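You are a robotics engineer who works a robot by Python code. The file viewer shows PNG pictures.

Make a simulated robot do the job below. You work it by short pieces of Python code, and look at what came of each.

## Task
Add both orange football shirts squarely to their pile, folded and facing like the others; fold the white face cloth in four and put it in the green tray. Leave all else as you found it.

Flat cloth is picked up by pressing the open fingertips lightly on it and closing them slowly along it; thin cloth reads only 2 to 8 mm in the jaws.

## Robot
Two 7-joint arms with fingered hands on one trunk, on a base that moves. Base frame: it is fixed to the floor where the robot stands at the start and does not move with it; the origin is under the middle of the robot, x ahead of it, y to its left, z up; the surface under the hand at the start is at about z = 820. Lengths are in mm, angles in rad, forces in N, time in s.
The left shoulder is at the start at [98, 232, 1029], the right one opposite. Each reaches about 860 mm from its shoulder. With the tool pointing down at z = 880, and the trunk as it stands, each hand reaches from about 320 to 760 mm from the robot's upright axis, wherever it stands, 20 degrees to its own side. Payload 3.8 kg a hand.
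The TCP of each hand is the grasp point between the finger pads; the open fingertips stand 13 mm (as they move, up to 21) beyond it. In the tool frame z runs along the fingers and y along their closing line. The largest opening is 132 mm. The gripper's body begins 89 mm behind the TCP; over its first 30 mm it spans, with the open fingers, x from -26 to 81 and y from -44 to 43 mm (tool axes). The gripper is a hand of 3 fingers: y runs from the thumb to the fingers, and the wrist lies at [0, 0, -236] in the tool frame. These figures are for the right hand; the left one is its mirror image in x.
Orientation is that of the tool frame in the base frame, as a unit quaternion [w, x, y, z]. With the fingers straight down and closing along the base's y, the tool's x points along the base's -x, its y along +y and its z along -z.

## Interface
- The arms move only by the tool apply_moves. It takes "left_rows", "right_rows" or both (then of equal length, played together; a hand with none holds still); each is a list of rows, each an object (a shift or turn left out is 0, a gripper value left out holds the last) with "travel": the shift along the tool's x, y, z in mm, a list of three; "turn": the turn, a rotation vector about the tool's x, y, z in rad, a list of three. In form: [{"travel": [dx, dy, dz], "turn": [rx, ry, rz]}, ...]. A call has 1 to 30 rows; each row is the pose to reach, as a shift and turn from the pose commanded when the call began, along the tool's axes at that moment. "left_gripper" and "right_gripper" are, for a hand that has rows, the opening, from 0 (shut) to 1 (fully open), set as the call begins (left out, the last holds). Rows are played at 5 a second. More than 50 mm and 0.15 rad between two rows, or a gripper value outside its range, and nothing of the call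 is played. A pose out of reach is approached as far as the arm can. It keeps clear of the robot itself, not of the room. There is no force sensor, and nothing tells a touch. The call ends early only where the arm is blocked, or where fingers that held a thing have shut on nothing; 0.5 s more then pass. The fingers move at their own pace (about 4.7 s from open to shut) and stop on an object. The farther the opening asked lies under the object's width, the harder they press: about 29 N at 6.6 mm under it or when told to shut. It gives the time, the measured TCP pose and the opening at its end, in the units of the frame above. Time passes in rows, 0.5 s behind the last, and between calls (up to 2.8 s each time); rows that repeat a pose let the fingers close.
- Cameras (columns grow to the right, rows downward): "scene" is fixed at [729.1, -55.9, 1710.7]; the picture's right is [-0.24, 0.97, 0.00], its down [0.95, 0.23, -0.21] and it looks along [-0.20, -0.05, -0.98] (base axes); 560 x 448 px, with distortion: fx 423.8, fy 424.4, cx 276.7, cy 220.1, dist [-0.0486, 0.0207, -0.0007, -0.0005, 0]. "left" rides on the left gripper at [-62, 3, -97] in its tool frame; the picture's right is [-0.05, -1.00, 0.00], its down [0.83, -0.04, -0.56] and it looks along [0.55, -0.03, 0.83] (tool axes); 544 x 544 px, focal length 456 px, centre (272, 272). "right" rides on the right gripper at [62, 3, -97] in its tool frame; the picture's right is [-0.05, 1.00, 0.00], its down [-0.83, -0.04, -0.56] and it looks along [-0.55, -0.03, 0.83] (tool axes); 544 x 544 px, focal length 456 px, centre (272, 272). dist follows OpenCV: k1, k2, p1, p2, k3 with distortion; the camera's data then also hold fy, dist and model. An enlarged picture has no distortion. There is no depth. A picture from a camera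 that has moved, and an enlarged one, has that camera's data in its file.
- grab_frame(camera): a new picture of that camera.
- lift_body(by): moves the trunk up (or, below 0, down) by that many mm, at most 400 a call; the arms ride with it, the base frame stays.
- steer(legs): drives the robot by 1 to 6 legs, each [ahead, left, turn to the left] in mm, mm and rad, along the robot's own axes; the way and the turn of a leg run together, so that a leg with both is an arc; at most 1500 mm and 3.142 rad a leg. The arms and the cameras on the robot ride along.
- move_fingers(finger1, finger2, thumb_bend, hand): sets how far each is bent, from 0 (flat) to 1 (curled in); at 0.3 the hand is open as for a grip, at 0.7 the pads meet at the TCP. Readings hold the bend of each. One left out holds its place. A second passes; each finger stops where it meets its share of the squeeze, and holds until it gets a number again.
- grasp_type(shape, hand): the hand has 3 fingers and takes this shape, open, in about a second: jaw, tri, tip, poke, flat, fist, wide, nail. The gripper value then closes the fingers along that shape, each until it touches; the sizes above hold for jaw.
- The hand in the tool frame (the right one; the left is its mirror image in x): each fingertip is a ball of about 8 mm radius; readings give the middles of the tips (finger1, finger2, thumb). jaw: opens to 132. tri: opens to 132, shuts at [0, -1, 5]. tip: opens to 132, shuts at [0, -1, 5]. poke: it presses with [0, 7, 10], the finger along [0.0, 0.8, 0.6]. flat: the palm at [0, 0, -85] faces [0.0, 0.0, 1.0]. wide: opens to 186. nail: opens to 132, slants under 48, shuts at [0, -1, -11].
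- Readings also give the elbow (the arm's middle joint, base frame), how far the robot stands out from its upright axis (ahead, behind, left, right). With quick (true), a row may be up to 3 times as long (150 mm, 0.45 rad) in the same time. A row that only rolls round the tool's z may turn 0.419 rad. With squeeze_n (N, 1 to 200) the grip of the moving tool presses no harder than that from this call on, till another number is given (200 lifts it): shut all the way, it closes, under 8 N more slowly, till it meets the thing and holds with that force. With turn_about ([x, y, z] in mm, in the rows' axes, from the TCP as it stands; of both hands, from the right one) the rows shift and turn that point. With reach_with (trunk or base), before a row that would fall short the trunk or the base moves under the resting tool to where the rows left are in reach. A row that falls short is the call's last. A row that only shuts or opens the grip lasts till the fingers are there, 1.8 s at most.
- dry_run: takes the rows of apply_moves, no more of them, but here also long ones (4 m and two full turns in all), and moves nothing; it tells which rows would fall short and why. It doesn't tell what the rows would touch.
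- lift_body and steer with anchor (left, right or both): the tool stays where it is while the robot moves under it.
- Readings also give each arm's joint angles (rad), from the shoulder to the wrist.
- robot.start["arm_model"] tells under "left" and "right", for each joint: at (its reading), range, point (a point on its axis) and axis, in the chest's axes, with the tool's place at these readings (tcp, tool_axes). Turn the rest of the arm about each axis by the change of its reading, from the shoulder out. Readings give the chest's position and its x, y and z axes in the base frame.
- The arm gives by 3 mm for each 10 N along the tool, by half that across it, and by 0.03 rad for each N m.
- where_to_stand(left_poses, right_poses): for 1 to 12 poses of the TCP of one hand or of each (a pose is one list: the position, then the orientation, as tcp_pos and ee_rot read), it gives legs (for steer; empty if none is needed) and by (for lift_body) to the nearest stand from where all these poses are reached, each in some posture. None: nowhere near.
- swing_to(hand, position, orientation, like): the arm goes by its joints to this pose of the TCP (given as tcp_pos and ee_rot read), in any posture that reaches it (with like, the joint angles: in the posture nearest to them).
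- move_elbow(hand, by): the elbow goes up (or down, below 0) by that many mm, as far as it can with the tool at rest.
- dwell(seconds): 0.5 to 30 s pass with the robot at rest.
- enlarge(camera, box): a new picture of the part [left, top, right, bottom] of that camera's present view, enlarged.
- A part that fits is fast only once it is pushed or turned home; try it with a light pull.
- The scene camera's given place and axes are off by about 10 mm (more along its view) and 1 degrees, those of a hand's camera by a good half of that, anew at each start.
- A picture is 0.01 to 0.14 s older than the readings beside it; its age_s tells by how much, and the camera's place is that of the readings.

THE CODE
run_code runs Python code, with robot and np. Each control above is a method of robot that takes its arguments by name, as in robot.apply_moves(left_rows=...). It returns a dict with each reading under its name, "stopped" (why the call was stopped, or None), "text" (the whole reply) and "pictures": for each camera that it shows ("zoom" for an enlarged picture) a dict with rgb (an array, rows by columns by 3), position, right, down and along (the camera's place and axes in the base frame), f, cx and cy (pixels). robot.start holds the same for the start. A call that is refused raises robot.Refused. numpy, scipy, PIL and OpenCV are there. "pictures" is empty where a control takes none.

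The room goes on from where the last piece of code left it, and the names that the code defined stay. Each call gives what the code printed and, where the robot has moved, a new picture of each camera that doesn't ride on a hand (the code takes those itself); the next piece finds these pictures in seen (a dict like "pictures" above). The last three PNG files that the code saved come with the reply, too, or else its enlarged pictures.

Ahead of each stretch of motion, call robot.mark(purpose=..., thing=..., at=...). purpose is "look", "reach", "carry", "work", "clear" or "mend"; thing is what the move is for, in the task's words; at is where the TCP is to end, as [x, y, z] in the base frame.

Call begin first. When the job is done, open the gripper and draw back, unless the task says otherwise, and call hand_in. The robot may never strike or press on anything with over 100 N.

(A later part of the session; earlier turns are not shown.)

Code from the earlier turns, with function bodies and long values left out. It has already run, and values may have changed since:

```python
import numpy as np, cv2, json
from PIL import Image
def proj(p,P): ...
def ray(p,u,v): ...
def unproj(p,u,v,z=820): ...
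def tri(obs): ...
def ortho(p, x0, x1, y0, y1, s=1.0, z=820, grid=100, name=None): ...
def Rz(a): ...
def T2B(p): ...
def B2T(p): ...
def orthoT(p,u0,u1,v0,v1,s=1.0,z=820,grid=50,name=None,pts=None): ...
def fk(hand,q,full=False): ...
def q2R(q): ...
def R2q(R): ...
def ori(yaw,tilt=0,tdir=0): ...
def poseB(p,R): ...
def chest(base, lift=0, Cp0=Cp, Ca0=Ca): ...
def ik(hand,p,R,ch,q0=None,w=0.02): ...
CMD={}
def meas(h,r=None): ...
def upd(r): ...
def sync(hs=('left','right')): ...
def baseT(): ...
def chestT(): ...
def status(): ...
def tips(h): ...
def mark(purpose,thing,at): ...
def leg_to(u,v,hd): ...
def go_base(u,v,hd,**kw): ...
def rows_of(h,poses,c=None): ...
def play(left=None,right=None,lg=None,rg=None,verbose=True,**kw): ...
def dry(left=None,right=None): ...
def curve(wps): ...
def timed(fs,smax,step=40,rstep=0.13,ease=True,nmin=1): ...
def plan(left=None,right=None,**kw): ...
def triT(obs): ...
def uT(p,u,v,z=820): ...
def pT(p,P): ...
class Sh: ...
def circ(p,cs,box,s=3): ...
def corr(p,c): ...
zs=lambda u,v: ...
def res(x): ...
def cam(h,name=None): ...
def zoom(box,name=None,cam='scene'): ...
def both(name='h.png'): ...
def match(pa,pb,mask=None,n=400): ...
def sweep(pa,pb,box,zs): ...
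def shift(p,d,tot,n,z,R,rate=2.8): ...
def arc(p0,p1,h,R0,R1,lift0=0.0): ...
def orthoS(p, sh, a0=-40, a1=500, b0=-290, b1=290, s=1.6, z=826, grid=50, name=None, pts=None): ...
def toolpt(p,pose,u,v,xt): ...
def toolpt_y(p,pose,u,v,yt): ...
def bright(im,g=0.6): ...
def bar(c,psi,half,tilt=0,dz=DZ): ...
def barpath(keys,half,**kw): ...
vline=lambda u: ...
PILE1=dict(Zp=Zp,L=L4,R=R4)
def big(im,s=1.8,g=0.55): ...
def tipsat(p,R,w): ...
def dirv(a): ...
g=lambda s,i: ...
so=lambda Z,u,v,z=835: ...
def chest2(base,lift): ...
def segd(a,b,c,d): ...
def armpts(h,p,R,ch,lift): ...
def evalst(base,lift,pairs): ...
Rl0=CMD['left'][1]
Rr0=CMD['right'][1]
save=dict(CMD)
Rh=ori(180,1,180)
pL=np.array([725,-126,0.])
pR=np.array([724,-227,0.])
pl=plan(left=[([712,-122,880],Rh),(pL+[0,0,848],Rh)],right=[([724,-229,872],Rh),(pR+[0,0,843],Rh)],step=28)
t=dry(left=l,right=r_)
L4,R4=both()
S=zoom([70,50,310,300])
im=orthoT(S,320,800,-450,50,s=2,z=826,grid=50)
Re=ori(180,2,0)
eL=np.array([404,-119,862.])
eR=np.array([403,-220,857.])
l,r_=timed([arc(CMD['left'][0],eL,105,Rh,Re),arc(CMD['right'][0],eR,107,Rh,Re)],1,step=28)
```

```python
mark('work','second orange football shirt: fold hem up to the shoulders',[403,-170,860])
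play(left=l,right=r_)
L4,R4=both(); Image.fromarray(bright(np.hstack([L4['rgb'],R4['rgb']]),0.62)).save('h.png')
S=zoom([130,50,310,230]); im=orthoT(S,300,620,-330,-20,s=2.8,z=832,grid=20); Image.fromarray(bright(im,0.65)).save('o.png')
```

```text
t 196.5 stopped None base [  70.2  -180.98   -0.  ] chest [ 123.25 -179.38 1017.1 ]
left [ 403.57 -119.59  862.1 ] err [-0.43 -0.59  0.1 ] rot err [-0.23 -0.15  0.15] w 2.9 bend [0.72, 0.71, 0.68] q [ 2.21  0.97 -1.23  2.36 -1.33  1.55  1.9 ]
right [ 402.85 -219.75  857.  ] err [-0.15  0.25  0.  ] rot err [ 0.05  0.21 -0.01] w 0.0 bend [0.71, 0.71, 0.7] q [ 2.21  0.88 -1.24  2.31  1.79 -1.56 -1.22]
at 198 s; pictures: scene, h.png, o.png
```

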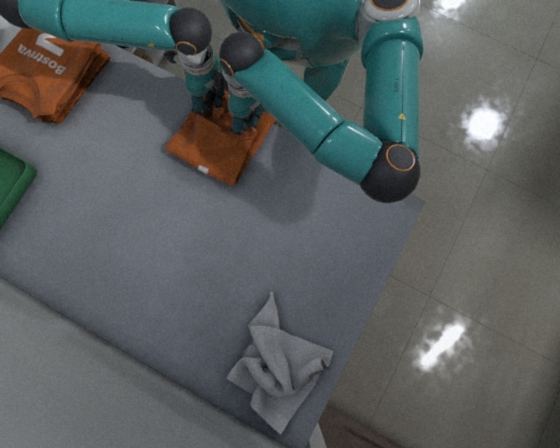

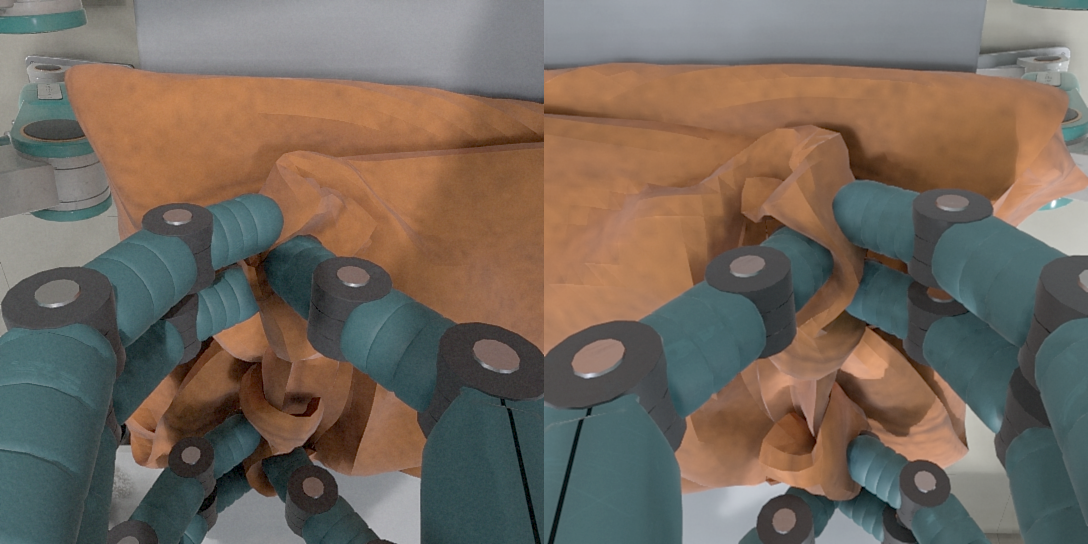

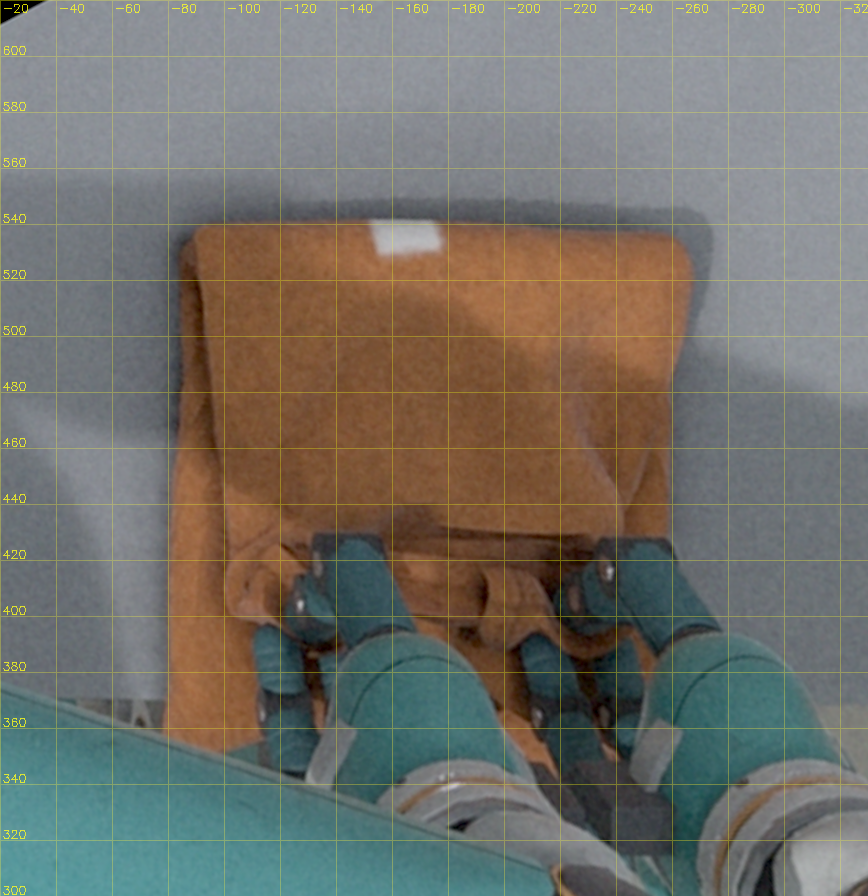

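```python
pl0,Rl0=CMD['left']; pr0,Rr0=CMD['right']
prof=((0,0),(-1,0),(-2,1),(-3,4),(-4,12),(-2,26))
l=[(pl0+[d,0,z],Rl0) for d,z in prof]; r_=[(pr0+[d,0,z],Rr0) for d,z in prof]
Rk=ori(178.5,5,178.5); pL=np.array([528,-111,0.]); pR=np.array([524,-239,0.])
save=dict(CMD); CMD['left']=l[-1]; CMD['right']=r_[-1]
pl=plan(left=[([435,-117,905],Rk),([505,-112,895],Rk),(pL+[0,0,870],Rk)],right=[([435,-225,900],Rk),([502,-237,890],Rk),(pR+[0,0,865],Rk)],step=28,ease=False)
CMD.update(save)
mark('clear','second orange football shirt: let go of the hem',l[-1][0]); play(left=l,right=r_,lg=28,rg=28,verbose=False)
mark('reach','second orange football shirt: its fold',pL+[0,0,840]); play(**pl)
L4,R4=both(); Image.fromarray(bright(np.hstack([L4['rgb'],R4['rgb']]),0.62)).save('h.png')
a=orthoT(L4,460,590,-180,-50,s=3.5,z=834,grid=20,pts=tips('left')); b=orthoT(R4,460,590,-300,-170,s=3.5,z=831,grid=20,pts=tips('right'))
Image.fromarray(bright(np.hstack([a,b]),0.62)).save('o.png'); S=zoom([150,60,300,200],'z1.png')
```

```text
t 203.0 stopped None base [  70.2  -180.98   -0.  ] chest [ 123.25 -179.38 1017.5 ]
left [ 528.32 -110.98  869.4 ] err [ 0.32  0.02 -0.6 ] rot err [-0.01 -0.09  0.  ] w 28.4 bend [0.61, 0.62, 0.62] q [ 2.13  0.96 -1.23  1.85 -1.31  1.68  1.38]
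right [ 524.49 -239.61  864.3 ] err [ 0.49 -0.61 -0.7 ] rot err [0.04 0.32 0.32] w 27.0 bend [0.61, 0.62, 0.62] q [ 2.12  0.93 -1.23  1.85  1.83 -1.67 -1.71]
at 203 s; pictures: scene, h.png, o.png, z1.png
```

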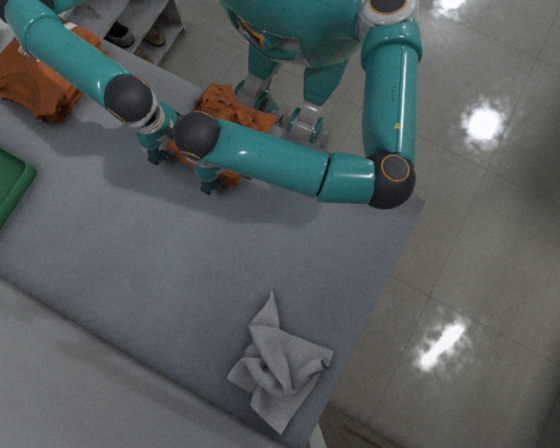

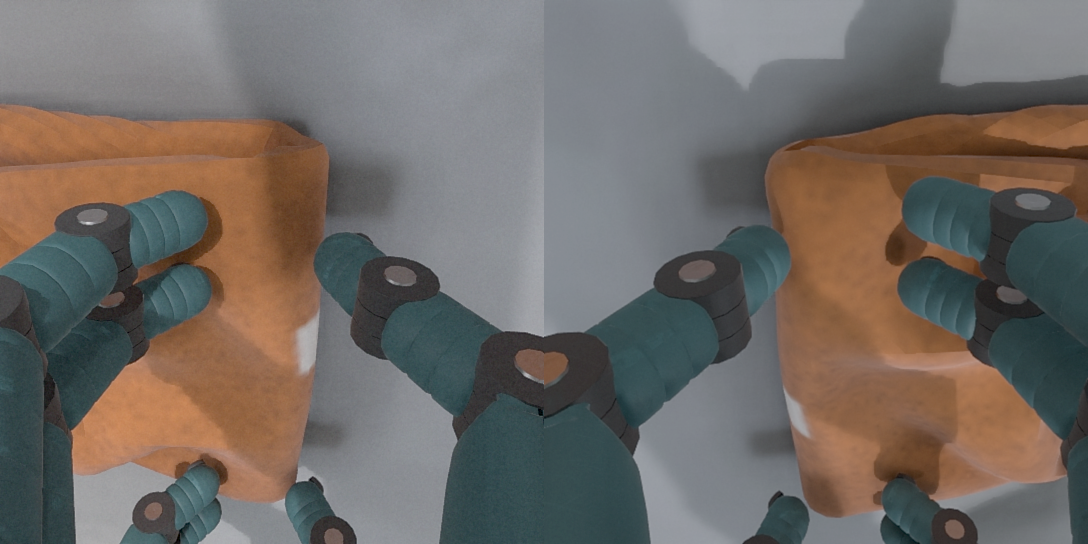

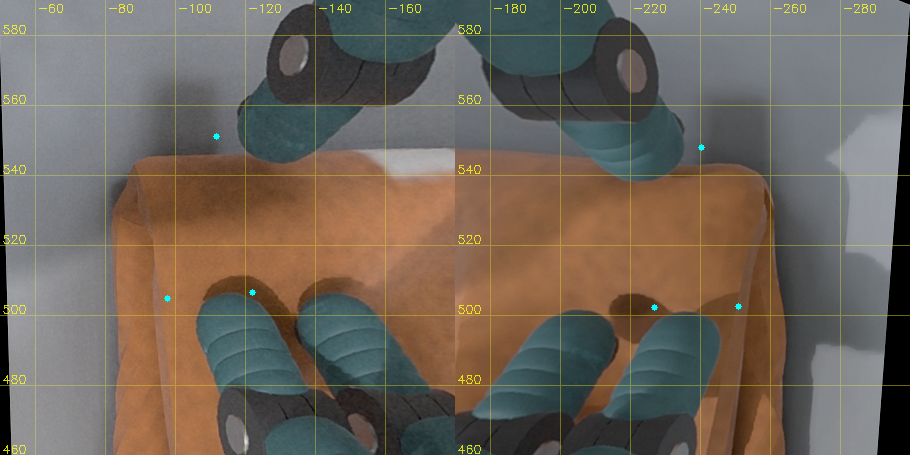

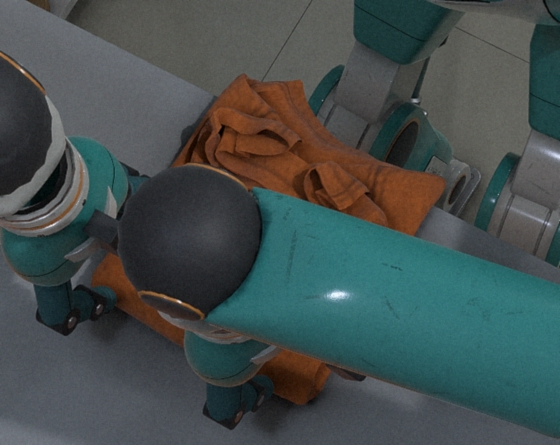

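```python
pL=np.array([531.5,-112,0.]); pR=np.array([527.5,-236,0.])
play(left=[(pL+[0,0,z],Rk) for z in(857,847,841,839)],right=[(pR+[0,0,z],Rk) for z in(852,842,836,834)])
L4,R4=both(); Image.fromarray(bright(np.hstack([L4['rgb'],R4['rgb']]),0.62)).save('h0.png')
el=meas('left')[0][2]-839; er=meas('right')[0][2]-834
if 1.5<el<7 and 1.5<er<7:
    mark('reach','second orange football shirt: pinch its fold',pL+[-10,0,840])
    r=play(left=shift(pL,dirv(178.5),10,6,839+el-3,Rk),right=shift(pR,dirv(178.5),10,6,834+er-3,Rk),lg=0,rg=0)
    L4,R4=both(); Image.fromarray(bright(np.hstack([L4['rgb'],R4['rgb']]),0.62)).save('h.png')
```

```text
t 204.3 stopped None base [  70.2  -180.98   -0.  ] chest [ 122.4  -179.28 1018.3 ]
left [ 531.42 -112.69  842.3 ] err [-0.08 -0.69  3.3 ] rot err [-0.17 -0.11  0.01] w 28.1 bend [0.62, 0.62, 0.62] q [ 2.1   0.95 -1.27  1.85 -1.35  1.62  1.36]
right [ 527.08 -236.29  837.3 ] err [-0.42 -0.29  3.3 ] rot err [0.21 0.34 0.32] w 27.7 bend [0.62, 0.62, 0.62] q [ 2.08  0.91 -1.25  1.85  1.77 -1.62 -1.71]
t 206.2 stopped None base [  70.2  -180.98   -0.  ] chest [ 122.01 -179.37 1018.3 ]
left [ 521.26 -112.82  843.8 ] err [-0.25 -1.08  4.5 ] rot err [-0.09 -0.18 -0.15] w 5.4 bend [0.69, 0.69, 0.67] q [ 2.1   0.96 -1.26  1.9  -1.35  1.62  1.4 ]
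right [ 516.48 -235.5   838.6 ] err [-1.02  0.24  4.3 ] rot err [ 0.06 -0.   -0.16] w 6.8 bend [0.68, 0.68, 0.67] q [ 2.08  0.91 -1.25  1.89  1.77 -1.62 -1.67]
at 207 s; pictures: scene, h0.png, h.png
```

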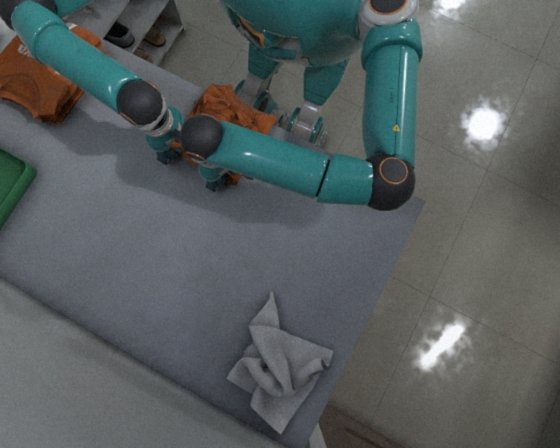

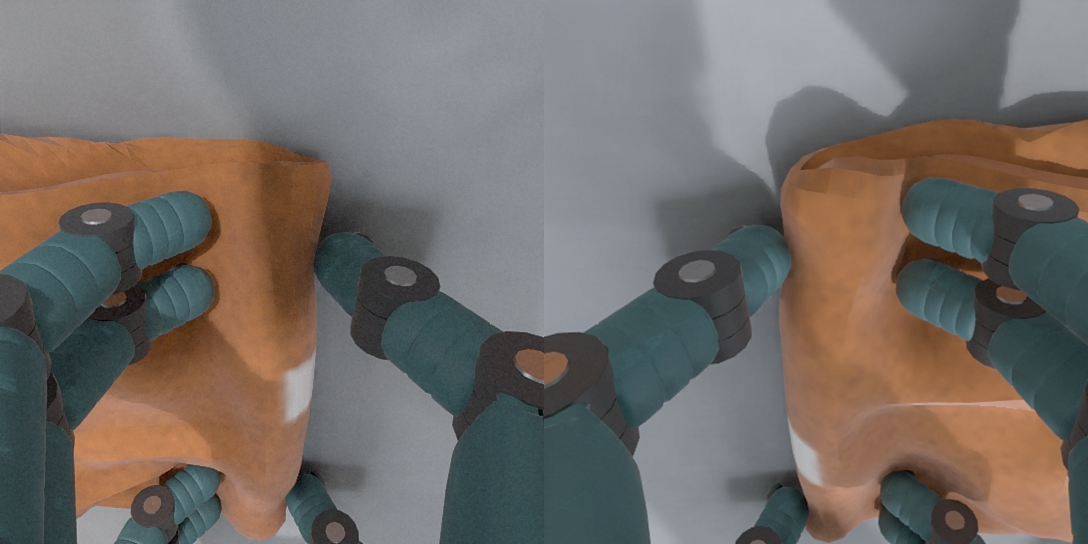

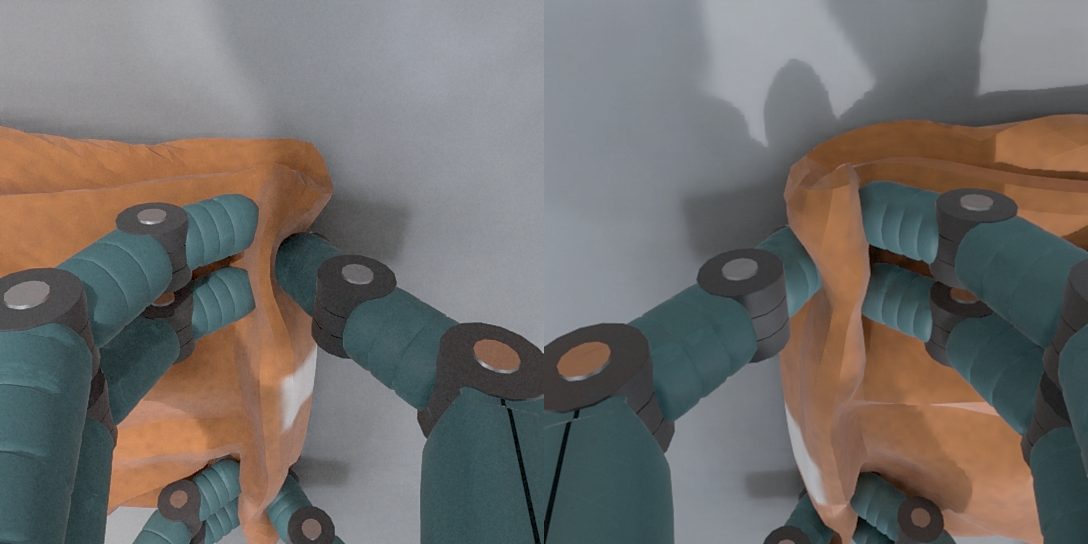

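```python
c0=(CMD['left'][0]+CMD['right'][0])/2; half=np.linalg.norm((CMD['left'][0]-CMD['right'][0])[:2])/2; print(c0,half)
keys=[[c0[0],c0[1],c0[2]-2,-1.8,-5],[525,-178,900,-2,6],[560,-195,988,-2.5,20]]
pl=barpath(keys,half+0.4,step=25); t=dry(**pl)
if 'every row is in reach' in t:
    mark('carry','second orange football shirt',[560,-195,1138])
    play(**pl)
    r=upd(robot.lift_body(by=150)); sync(); status()
    L4,R4=both(); Image.fromarray(bright(np.hstack([L4['rgb'],R4['rgb']]),0.62)).save('h.png'); S=zoom([40,40,280,232],'z1.png')
```

```text
[ 519.5  -173.74  836.8 ] 62.0322496770833
every row is in reach
left fingertips at the last pose, as now bent (base frame): [[512.0, -250.0, 986.0], [506.0, -273.0, 985.0], [526.0, -266.0, 993.0]]
right fingertips at the last pose, as now bent (base frame): [[470.0, -393.0, 981.0], [475.0, -369.0, 980.0], [492.0, -387.0, 989.0]]
t 209.9 stopped None base [  70.2  -180.98   -0.  ] chest [ 123.37 -179.45 1017.3 ]
left [ 562.8  -132.68  992.3 ] err [ 0.07 -0.06 -0.2 ] rot err [ 0.25  0.1  -0.17] w 5.4 bend [0.71, 0.7, 0.68] q [ 2.39  0.96 -1.18  1.91 -1.47  1.72  1.45]
right [ 557.06 -257.76  987.9 ] err [-0.21 -0.39 -0.1 ] rot err [-0.12 -0.08  0.18] w 7.9 bend [0.7, 0.7, 0.67] q [ 2.35  1.03 -1.15  1.98  1.67 -1.75 -1.62]
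t 212.5 stopped None base [  70.29 -180.96   -0.  ] chest [  68.65 -178.89 1171.  ]
left [ 565.12 -132.52 1139.5 ] err [0. 0. 0.] rot err [0. 0. 0.] w 5.4 bend [0.71, 0.7, 0.68] q [ 1.92  0.81 -1.08  1.72 -1.6   1.73  1.29]
right [ 559.47 -257.07 1134.6 ] err [0. 0. 0.] rot err [0. 0. 0.] w 7.9 bend [0.7, 0.7, 0.67] q [ 1.81  0.82 -0.95  1.78  1.48 -1.84 -1.79]
at 214 s; pictures: scene, h.png, z1.png
```

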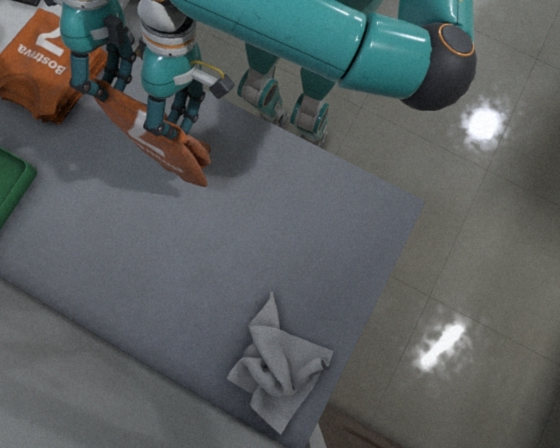

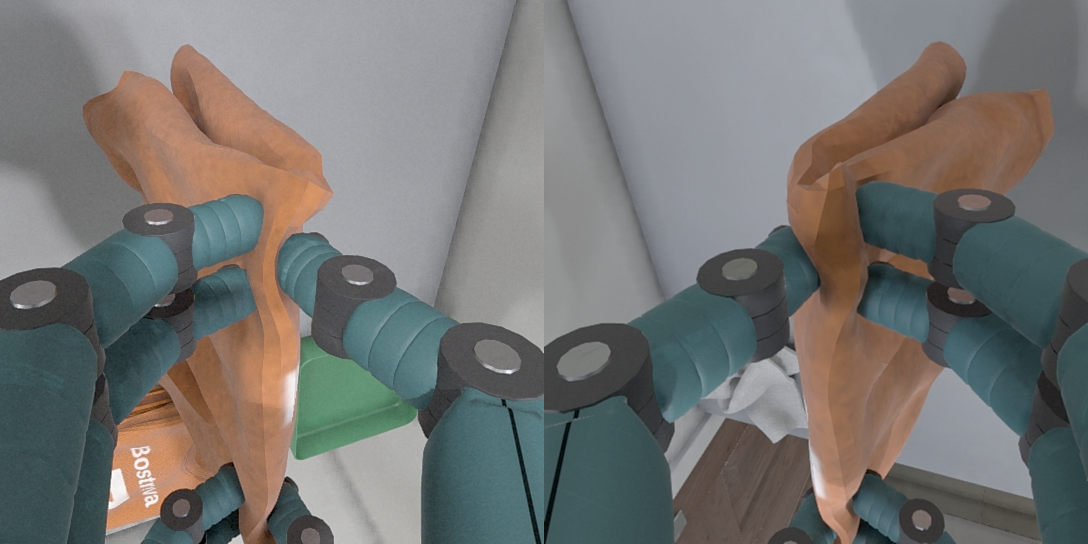

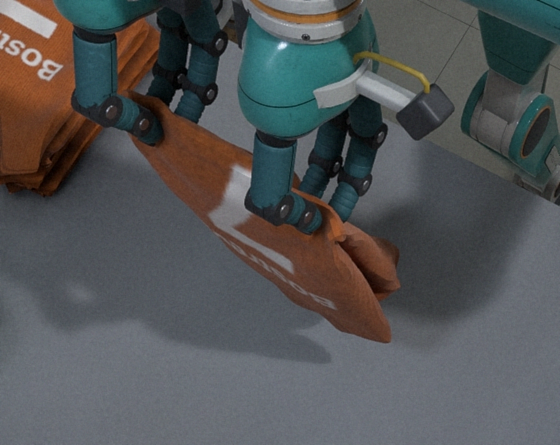

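```python
mark('carry','second orange football shirt',[505,-520,1136])
go_base(12,-505,0); status()
L4,R4=both(); Image.fromarray(bright(np.hstack([L4['rgb'],R4['rgb']]),0.62)).save('h.png'); Zp=zoom([0,10,130,140],'z1.png')
```

```text
t 217.8 stopped None base [   9.51 -504.91   -0.01] chest [   6.47 -501.33 1171.2 ]
left [ 502.3  -457.39 1142.4 ] err [0. 0. 0.] rot err [0. 0. 0.] w 5.4 bend [0.71, 0.7, 0.68] q [ 1.93  0.81 -1.08  1.72 -1.6   1.73  1.29]
right [ 496.16 -582.05 1137.2 ] err [0. 0. 0.] rot err [0. 0. 0.] w 7.9 bend [0.7, 0.7, 0.67] q [ 1.81  0.83 -0.95  1.78  1.48 -1.85 -1.78]
at 218 s; pictures: scene, h.png, z1.png
```

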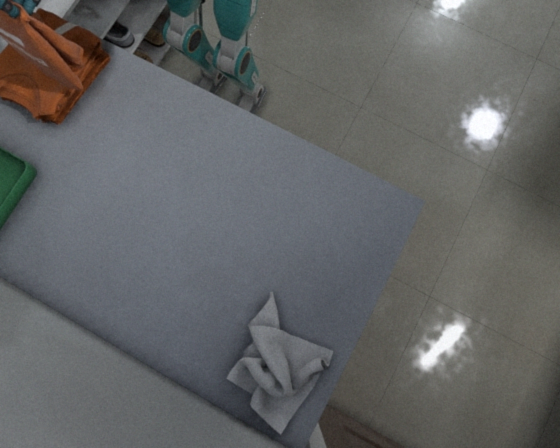

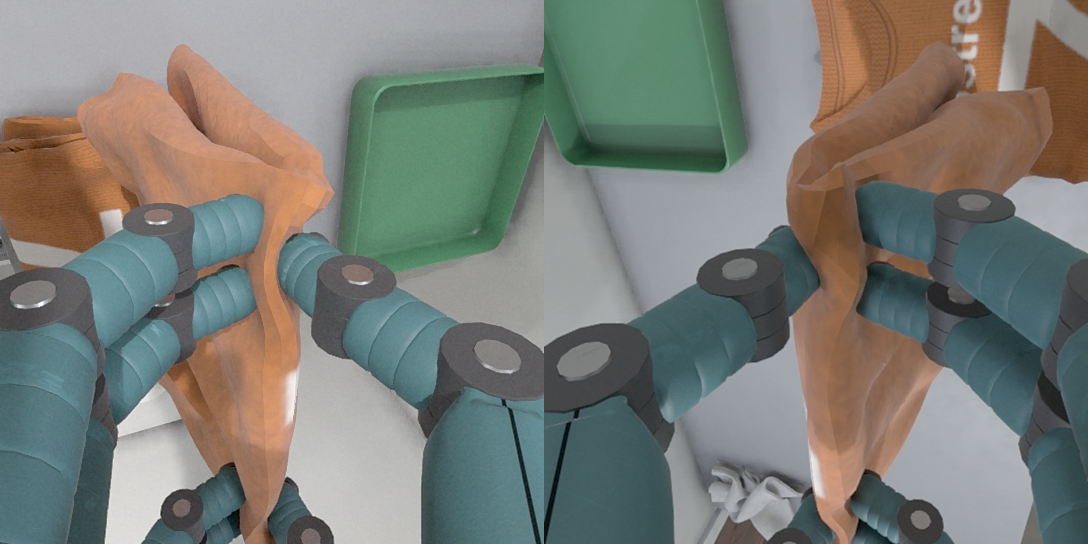

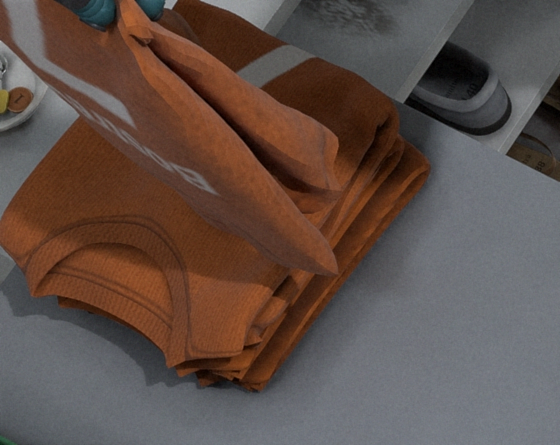

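```python
print('shoulder',triT([(Zp,336,273),(L4,185,45)]),'hem',triT([(Zp,341,191),(L4,121,72)]),triT([(Zp,336,136),(L4,80,106)]))
print('collar1',triT([(Zp,168,366),(R4,270,130)]),triT([(PILE1['Zp'],168,366),(R4,269,130)]))
c0=(CMD['left'][0]+CMD['right'][0])/2; half=np.linalg.norm((CMD['left'][0]-CMD['right'][0])[:2])/2; print(c0,half)
vline=lambda u:-587-(u-400)*0.035
keys=[[c0[0],c0[1],1137.2,-2.8,20],[572,-575,1125,-2.3,20],[612,vline(612),1076,-2.2,20],[578,vline(578),1052,-2.2,20],[512,vline(512),997,-2.2,21],[462,vline(462),948,-2.2,22],[430,vline(430),922,-2.2,23]]
pl=barpath(keys,half,step=20); print(len(pl['left'])); dry(**pl)
```

```text
shoulder (array([ 525.14, -433.57,  938.9 ]), [array([-0.3,  0.1]), array([-0.3, -0.2])]) hem (array([ 485.19, -441.92,  963.89]), [array([ 0.8, -0.2]), array([0.8, 0.5])]) (array([ 461.17, -454.1 ,  977.58]), [array([ 0.3, -0.1]), array([0.4, 0.2])])
collar1 (array([ 610.95, -538.95,  871.78]), [array([ 4.5, -1.9]), array([-3.3, -1.4])]) (array([ 611.33, -538.91,  872.13]), [array([ 3.9, -1.7]), array([-2.9, -1.2])])
[ 499.23 -519.72 1139.8 ] 62.40723115152605
23
every row is in reach
left fingertips at the last pose, as now bent (base frame): [[294.0, -602.0, 920.0], [286.0, -624.0, 920.0], [305.0, -617.0, 928.0]]
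right fingertips at the last pose, as now bent (base frame): [[251.0, -744.0, 915.0], [257.0, -721.0, 915.0], [272.0, -737.0, 924.0]]
at 218 s; pictures: scene
```

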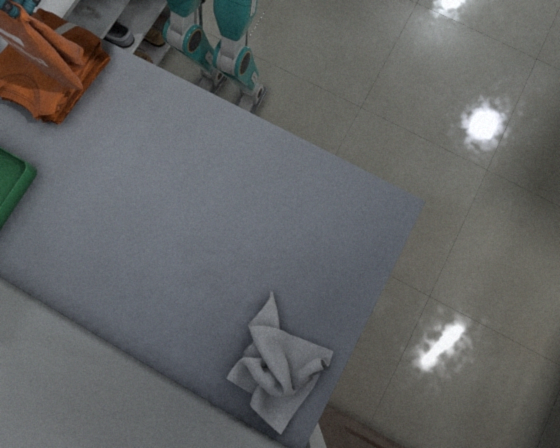

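```python
keys=[[c0[0],c0[1],1137.2,-2.8,20],[578,-577,1126,-2.3,20],[624,vline(624),1074,-2.2,20],[588,vline(588),1050,-2.2,20],[518,vline(518),998,-2.2,21],[464,vline(464),950,-2.2,22],[428,vline(428),922,-2.2,23]]
pl=barpath(keys,half,step=20)
mark('carry','second orange football shirt: lay it on the pile',[402,-587,910])
play(**pl)
L4,R4=both(); Image.fromarray(bright(np.hstack([L4['rgb'],R4['rgb']]),0.7)).save('h.png'); Zp=zoom([0,10,130,140],'z1.png'); orthoT(Zp,360,680,-740,-460,s=2.5,z=888,grid=20,name='o.png');
```

```text
t 223.4 stopped None base [   9.49 -505.22   -0.01] chest [   6.27 -502.2  1171.5 ]
left [ 430.81 -526.43  926.9 ] err [ 0.41 -0.82  0.4 ] rot err [ 0.12 -0.06 -0.07] w 5.4 bend [0.71, 0.7, 0.68] q [ 1.66  0.56 -1.36  2.   -2.04  1.57  1.77]
right [ 425.95 -651.3   921.9 ] err [ 0.35 -0.96 -0.1 ] rot err [ 0.35  0.05 -0.03] w 7.9 bend [0.7, 0.7, 0.67] q [ 1.36  1.05 -1.18  2.31  1.04 -1.55 -1.55]
at 225 s; pictures: scene, h.png, z1.png, o.png
```

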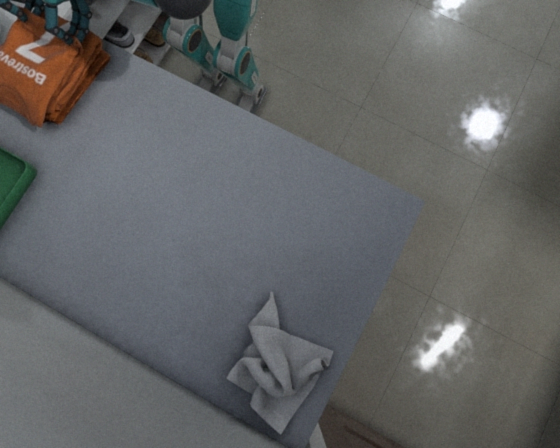

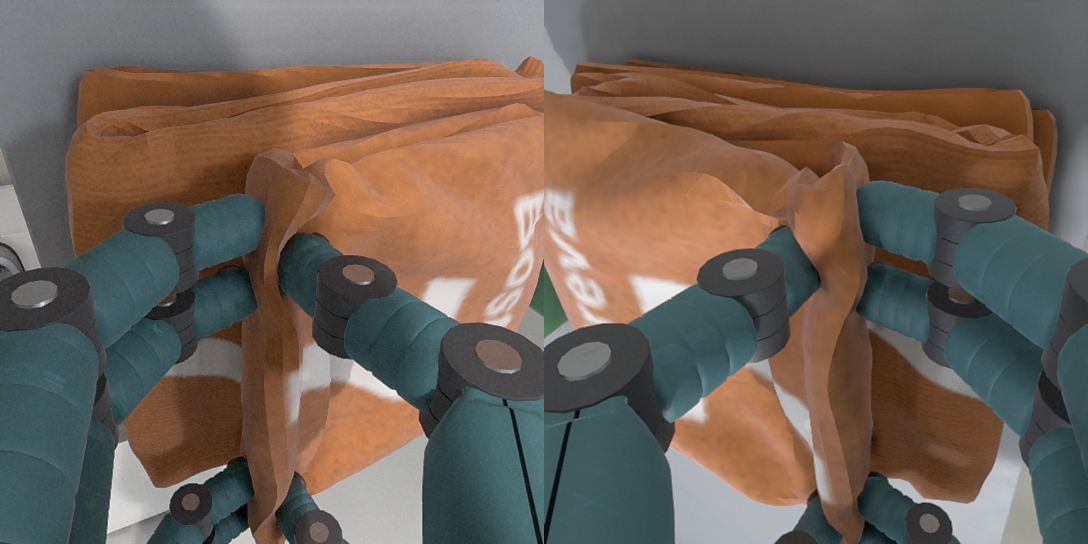

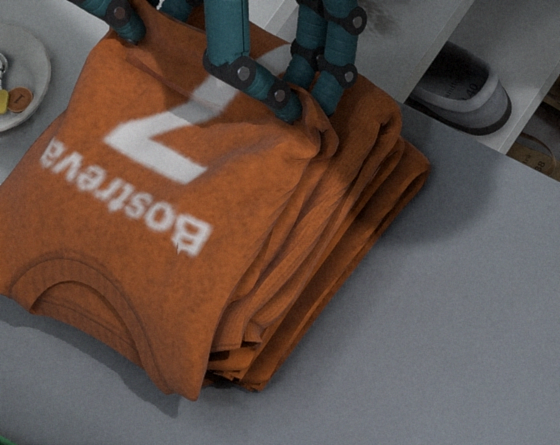

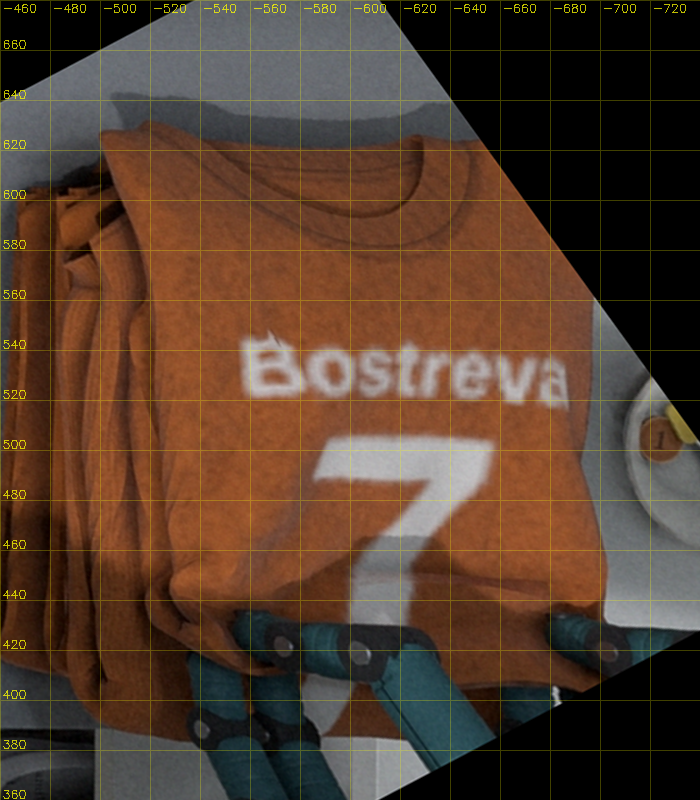

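```python
status()
keys=[[428,vline(428),922,-2.2,23],[414,vline(414),916,-2.2,23],[401,vline(401),913,-2.2,22]]
pl=barpath(keys,half,step=9); t=dry(**pl)
if 'every row is in reach' in t:
    mark('carry','second orange football shirt: lay it on the pile',[401,-587,913])
    play(**pl)
    L4,R4=both(); Image.fromarray(bright(np.hstack([L4['rgb'],R4['rgb']]),0.7)).save('h.png'); Zp=zoom([0,10,130,140],'z1.png'); orthoT(Zp,360,680,-740,-460,s=2.5,z=895,grid=20,name='o.png')
```

```text
t 223.4 stopped None base [   9.49 -505.22   -0.01] chest [   6.27 -502.2  1171.5 ]
left [ 430.81 -526.43  926.9 ] err [ 0.41 -0.82  0.4 ] rot err [ 0.12 -0.06 -0.07] w 5.4 bend [0.71, 0.7, 0.68] q [ 1.66  0.56 -1.36  2.   -2.04  1.57  1.77]
right [ 425.95 -651.3   921.9 ] err [ 0.35 -0.96 -0.1 ] rot err [ 0.35  0.05 -0.03] w 7.9 bend [0.7, 0.7, 0.67] q [ 1.36  1.05 -1.18  2.31  1.04 -1.55 -1.55]
every row is in reach
left fingertips at the last pose, as now bent (base frame): [[266.0, -594.0, 912.0], [258.0, -616.0, 911.0], [278.0, -610.0, 919.0]]
right fingertips at the last pose, as now bent (base frame): [[223.0, -736.0, 906.0], [229.0, -713.0, 906.0], [244.0, -730.0, 915.0]]
t 230.2 stopped None base [   9.46 -505.12   -0.01] chest [   6.35 -502.08 1171.5 ]
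left [ 403.26 -525.37  917.7 ] err [-0.14 -0.7   0.2 ] rot err [ 0.13 -0.05  0.04] w 5.4 bend [0.71, 0.7, 0.68] q [ 1.64  0.54 -1.37  2.06 -2.05  1.59  1.84]
right [ 398.41 -649.82  913.3 ] err [-0.2  -0.43  0.3 ] rot err [-0.15  0.01  0.15] w 7.9 bend [0.7, 0.7, 0.67] q [ 1.34  1.04 -1.2   2.39  1.02 -1.59 -1.49]
at 231 s; pictures: scene, h.png, z1.png, o.png
```

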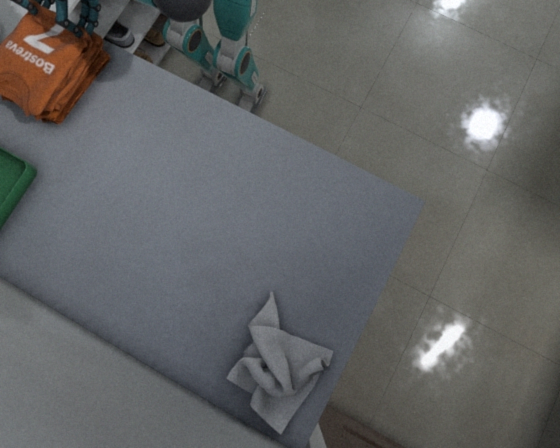

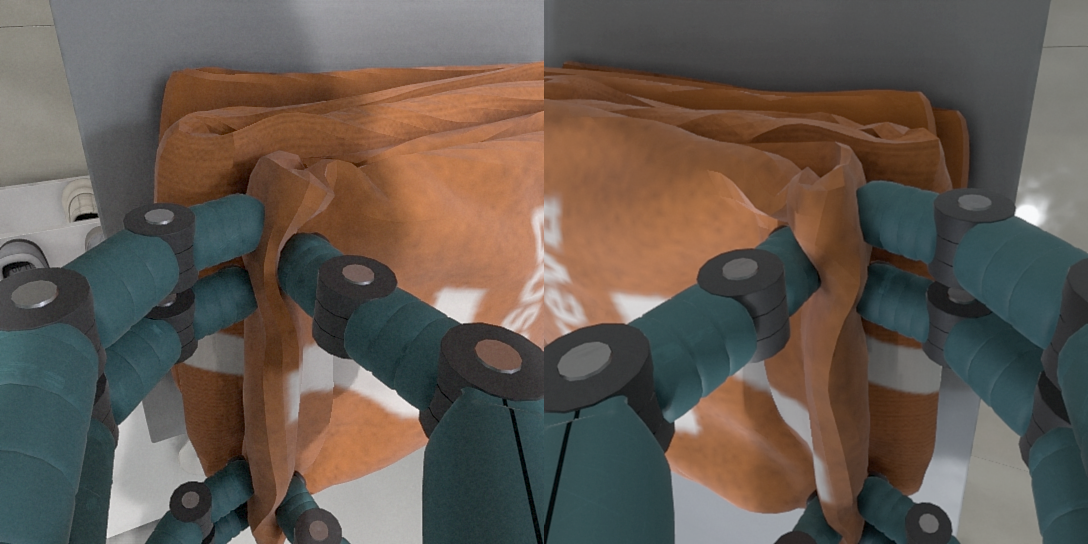

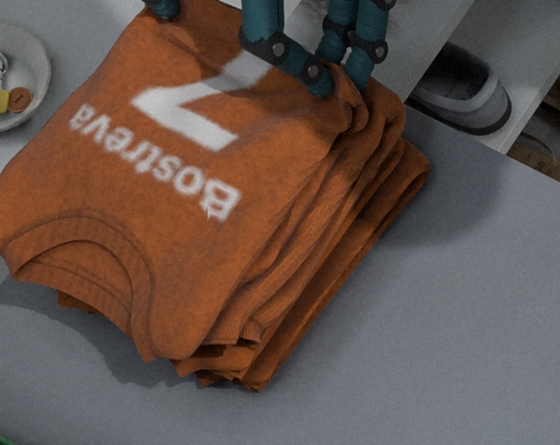

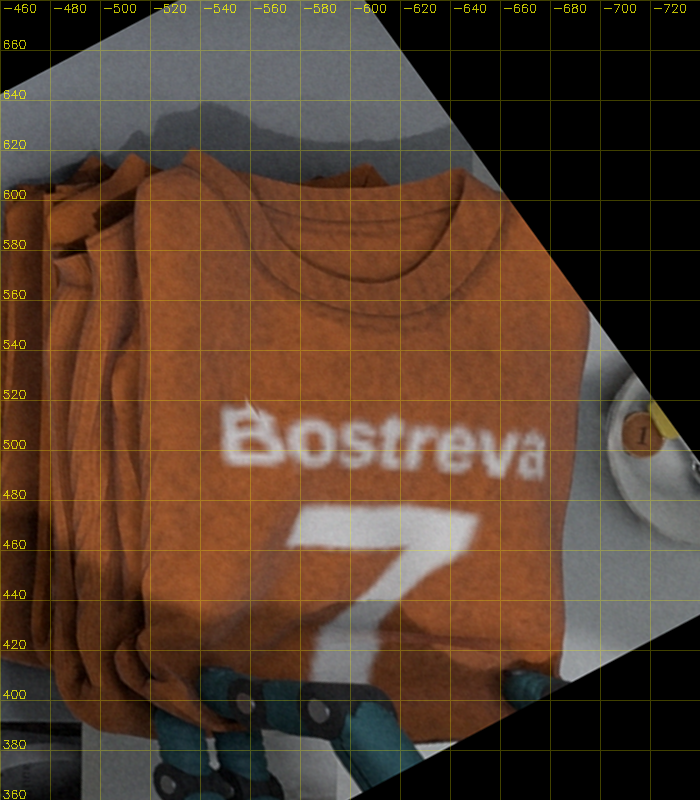

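```python
keys=[(400,913,22),(398,914,22),(396,916,22),(393,921,21),(388,932,19),(385,952,15),(385,977,10),(390,1000,5),(396,1015,2)]
ps=[bar([u,vline(u),z],-2.2,half,t) for u,z,t in keys]
l=[p[0] for p in ps]; r_=[p[1] for p in ps]; t=dry(left=l,right=r_)
if 'every row is in reach' in t:
    mark('clear','second orange football shirt',[396,-587,1015])
    play(left=l,right=r_,lg=40,rg=40)
    L4,R4=both(); Image.fromarray(bright(np.hstack([L4['rgb'],R4['rgb']]),0.75)).save('h.png'); Zp=zoom([0,5,130,135],'z1.png')
    Zc=zoom([215,280,345,440]); im=orthoT(Zc,670,970,40,320,s=3.2,z=828,grid=20); Image.fromarray(bright(im,0.6)).save('o.png')
```

```text
every row is in reach
left fingertips at the last pose, as now bent (base frame): [[259.0, -592.0, 1015.0], [251.0, -614.0, 1015.0], [272.0, -608.0, 1017.0]]
right fingertips at the last pose, as now bent (base frame): [[216.0, -734.0, 1011.0], [222.0, -711.0, 1011.0], [239.0, -728.0, 1012.0]]
t 234.3 stopped None base [   9.46 -505.12   -0.01] chest [   6.71 -502.3  1171.  ]
left [ 398.34 -525.45 1019.5 ] err [-0.06 -0.95  0.  ] rot err [ 0.02  0.12 -0.01] w 40.3 bend [0.58, 0.58, 0.58] q [ 1.76  0.58 -1.13  1.8  -1.5   1.71  1.57]
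right [ 393.46 -649.8  1015.1 ] err [-0.15 -0.58  0.1 ] rot err [ 0.26  0.22 -0.1 ] w 41.8 bend [0.58, 0.58, 0.57] q [ 1.54  1.06 -0.99  2.12  1.68 -1.72 -1.71]
at 234 s; pictures: scene, h.png, z1.png, o.png
```

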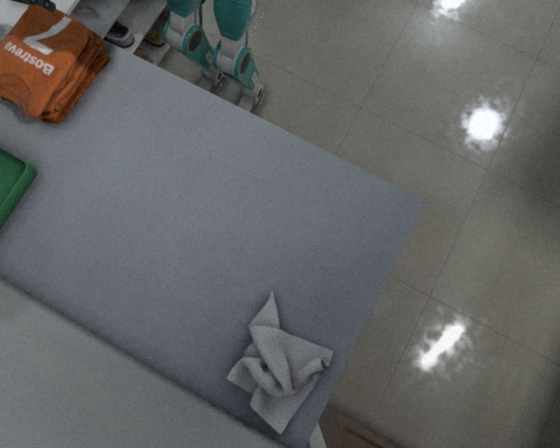

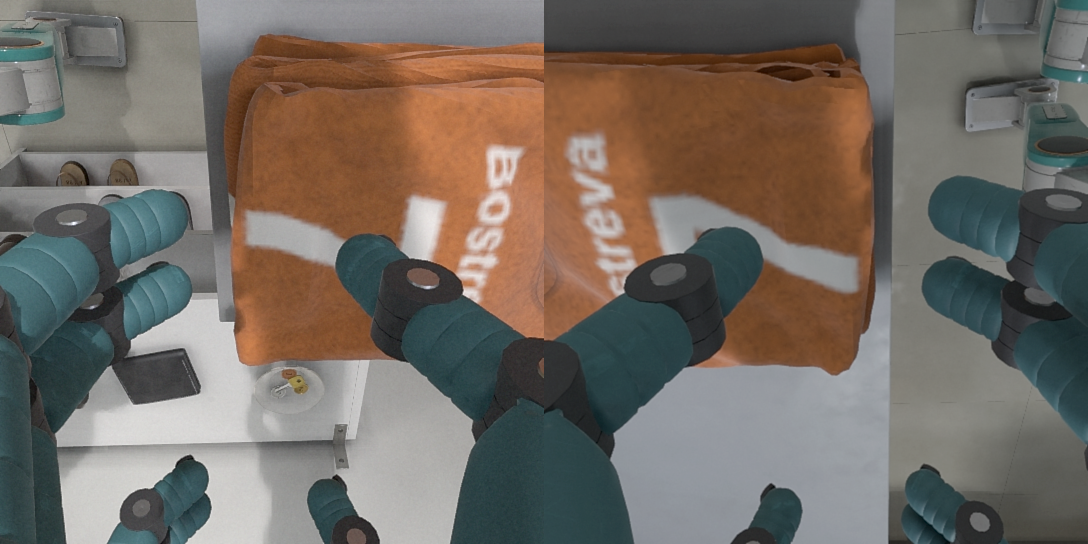

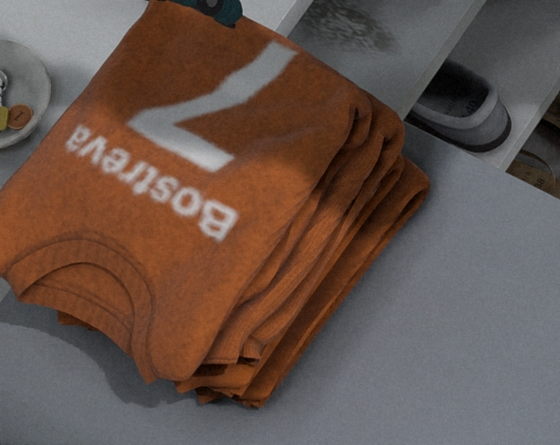

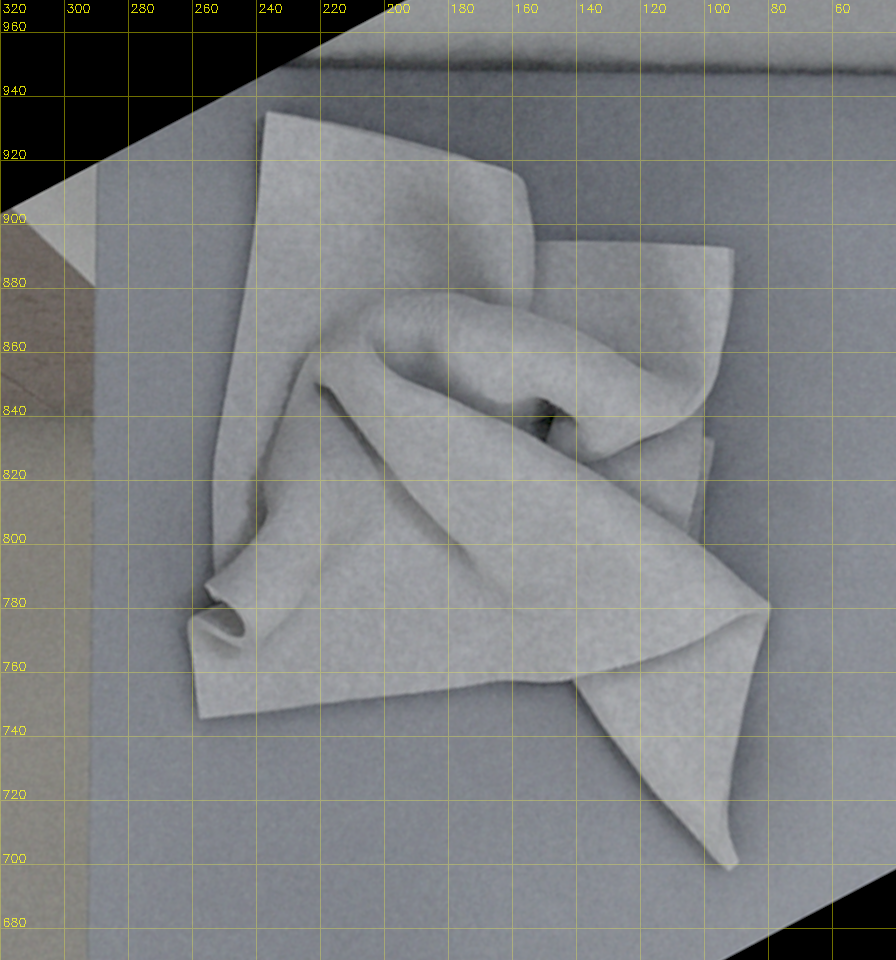

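```python
print('7L',triT([(L4,447,202),(Zp,234,158)]),'7R',triT([(R4,106,199),(Zp,126,131)]),'foot',triT([(L4,246,211),(R4,313,292),(Zp,297,53)]))
print('nose corners',triT([(L4,262,87),(R4,300,372)]),triT([(L4,240,364),(R4,318,78)]))
PILE2=dict(Zp=Zp,L=L4,R=R4)
mark('reach','white face cloth',[730,175,900])
go_base(172,170,0); status()
RC1=ori(184); RC4=ori(180)
pl=plan(left=[([765,236,900],RC1)],right=[([712,88,895],RC4)],step=32)
t=dry(**pl)
if 'every row is in reach' in t:
    play(**pl,lg=28,rg=28)
    L4,R4=both(); Image.fromarray(bright(np.hstack([L4['rgb'],R4['rgb']]),0.75)).save('h.png')
```

```text
7L (array([ 480.23, -541.53,  938.72]), [array([-2.6, -6.5]), array([-5.7, -1.7])]) 7R (array([ 487.18, -627.82,  915.61]), [array([-3.4, -1. ]), array([ 2.5, -0.8])]) foot (array([ 390.63, -563.19,  913.42]), [array([-3.4,  4.3]), array([-2.2,  1.4]), array([2.3, 3. ])])
nose corners (array([ 400.16, -502.01,  912.53]), [array([-0.7, -0.1]), array([-0.5,  0. ])]) (array([ 384.63, -671.84,  908.97]), [array([-2.6,  0.2]), array([-4. ,  0.2])])
t 240.9 stopped None base [175.85 185.4   -0.  ] chest [ 169.39  181.54 1170.8 ]
left [ 561.34  161.67 1019.6 ] err [0. 0. 0.] rot err [0. 0. 0.] w 40.3 bend [0.58, 0.58, 0.58] q [ 1.76  0.58 -1.13  1.8  -1.5   1.71  1.57]
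right [ 557.75   37.52 1015.1 ] err [0. 0. 0.] rot err [0. 0. 0.] w 41.8 bend [0.58, 0.58, 0.57] q [ 1.54  1.06 -0.99  2.12  1.68 -1.72 -1.71]
every row is in reach
left fingertips at the last pose, as now bent (base frame): [[774.0, 64.0, 895.0], [770.0, 40.0, 895.0], [828.0, 42.0, 896.0]]
right fingertips at the last pose, as now bent (base frame): [[682.0, -90.0, 890.0], [688.0, -66.0, 890.0], [742.0, -92.0, 891.0]]
t 243.4 stopped None base [175.8  185.59  -0.  ] chest [ 169.48  181.98 1170.9 ]
left [764.83 237.08 900.  ] err [-0.17  1.08  0.  ] rot err [-0.05  0.32 -0.02] w 28.4 bend [0.62, 0.62, 0.61] q [ 1.63  0.44 -1.25  0.9  -1.65  1.52  0.86]
right [712.11  87.8  895.1 ] err [ 0.11 -0.2   0.1 ] rot err [-0.18  0.14 -0.01] w 29.2 bend [0.62, 0.62, 0.61] q [ 1.5   0.66 -1.16  1.34  1.42 -1.57 -2.16]
at 243 s; pictures: scene, h.png
```

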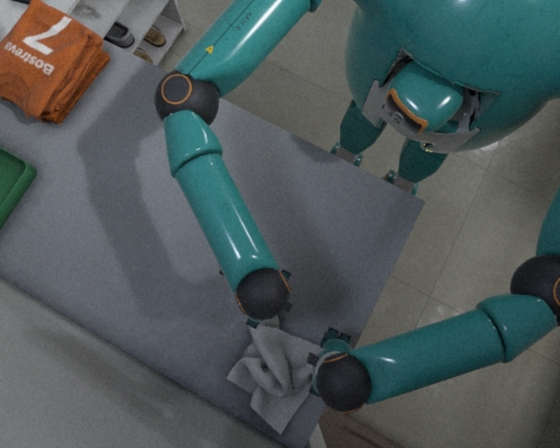

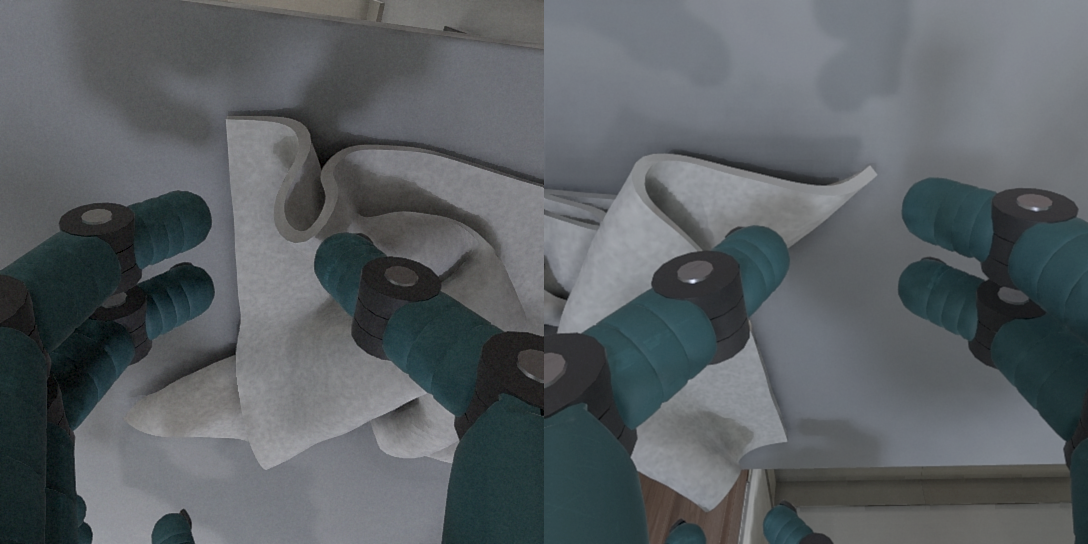

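```python
so8=lambda u,v:(Zc,)+tuple(pT(Zc,[u,v,828]))
print('C4',triT([(R4,329,172),(L4,128,421),so8(698,91)]))
print('apex',triT([(R4,103,156),(L4,266,468),so8(780.5,80)]))
print('C1',triT([(L4,226,117),(R4,243,441),so8(746,258)]))
print('pleat',triT([(L4,297,241),so8(771,245)]))
ZR=zoom([170,100,370,300],None,'right'); ZL=zoom([100,320,300,520],None,'left')
Image.fromarray(np.hstack([bright(ZL['rgb'],0.7),bright(ZR['rgb'],0.7)])).save('h.png')
a=orthoT(L4,700,830,170,300,s=3.5,z=825,grid=20,pts=tips('left')); Image.fromarray(bright(a,0.7)).save('o.png')
```

```text
C4 (array([700.81,  88.61, 837.71]), [array([-6.4,  3.9]), array([-8.9, -2.7]), array([-4.7,  1.3])])
apex (array([778.99,  76.99, 849.78]), [array([-15.6,  10.9]), array([-8.2, -7. ]), array([-4.6, -2.7])])
C1 (array([746.01, 256.38, 825.38]), [array([-4.2, -5.4]), array([-3. ,  1.3]), array([-2.4, -1.4])])
pleat (array([771.41, 237.21, 884.48]), [array([-11.5,  -0.5]), array([-1.7,  4.9])])
at 243 s; pictures: h.png, o.png
```

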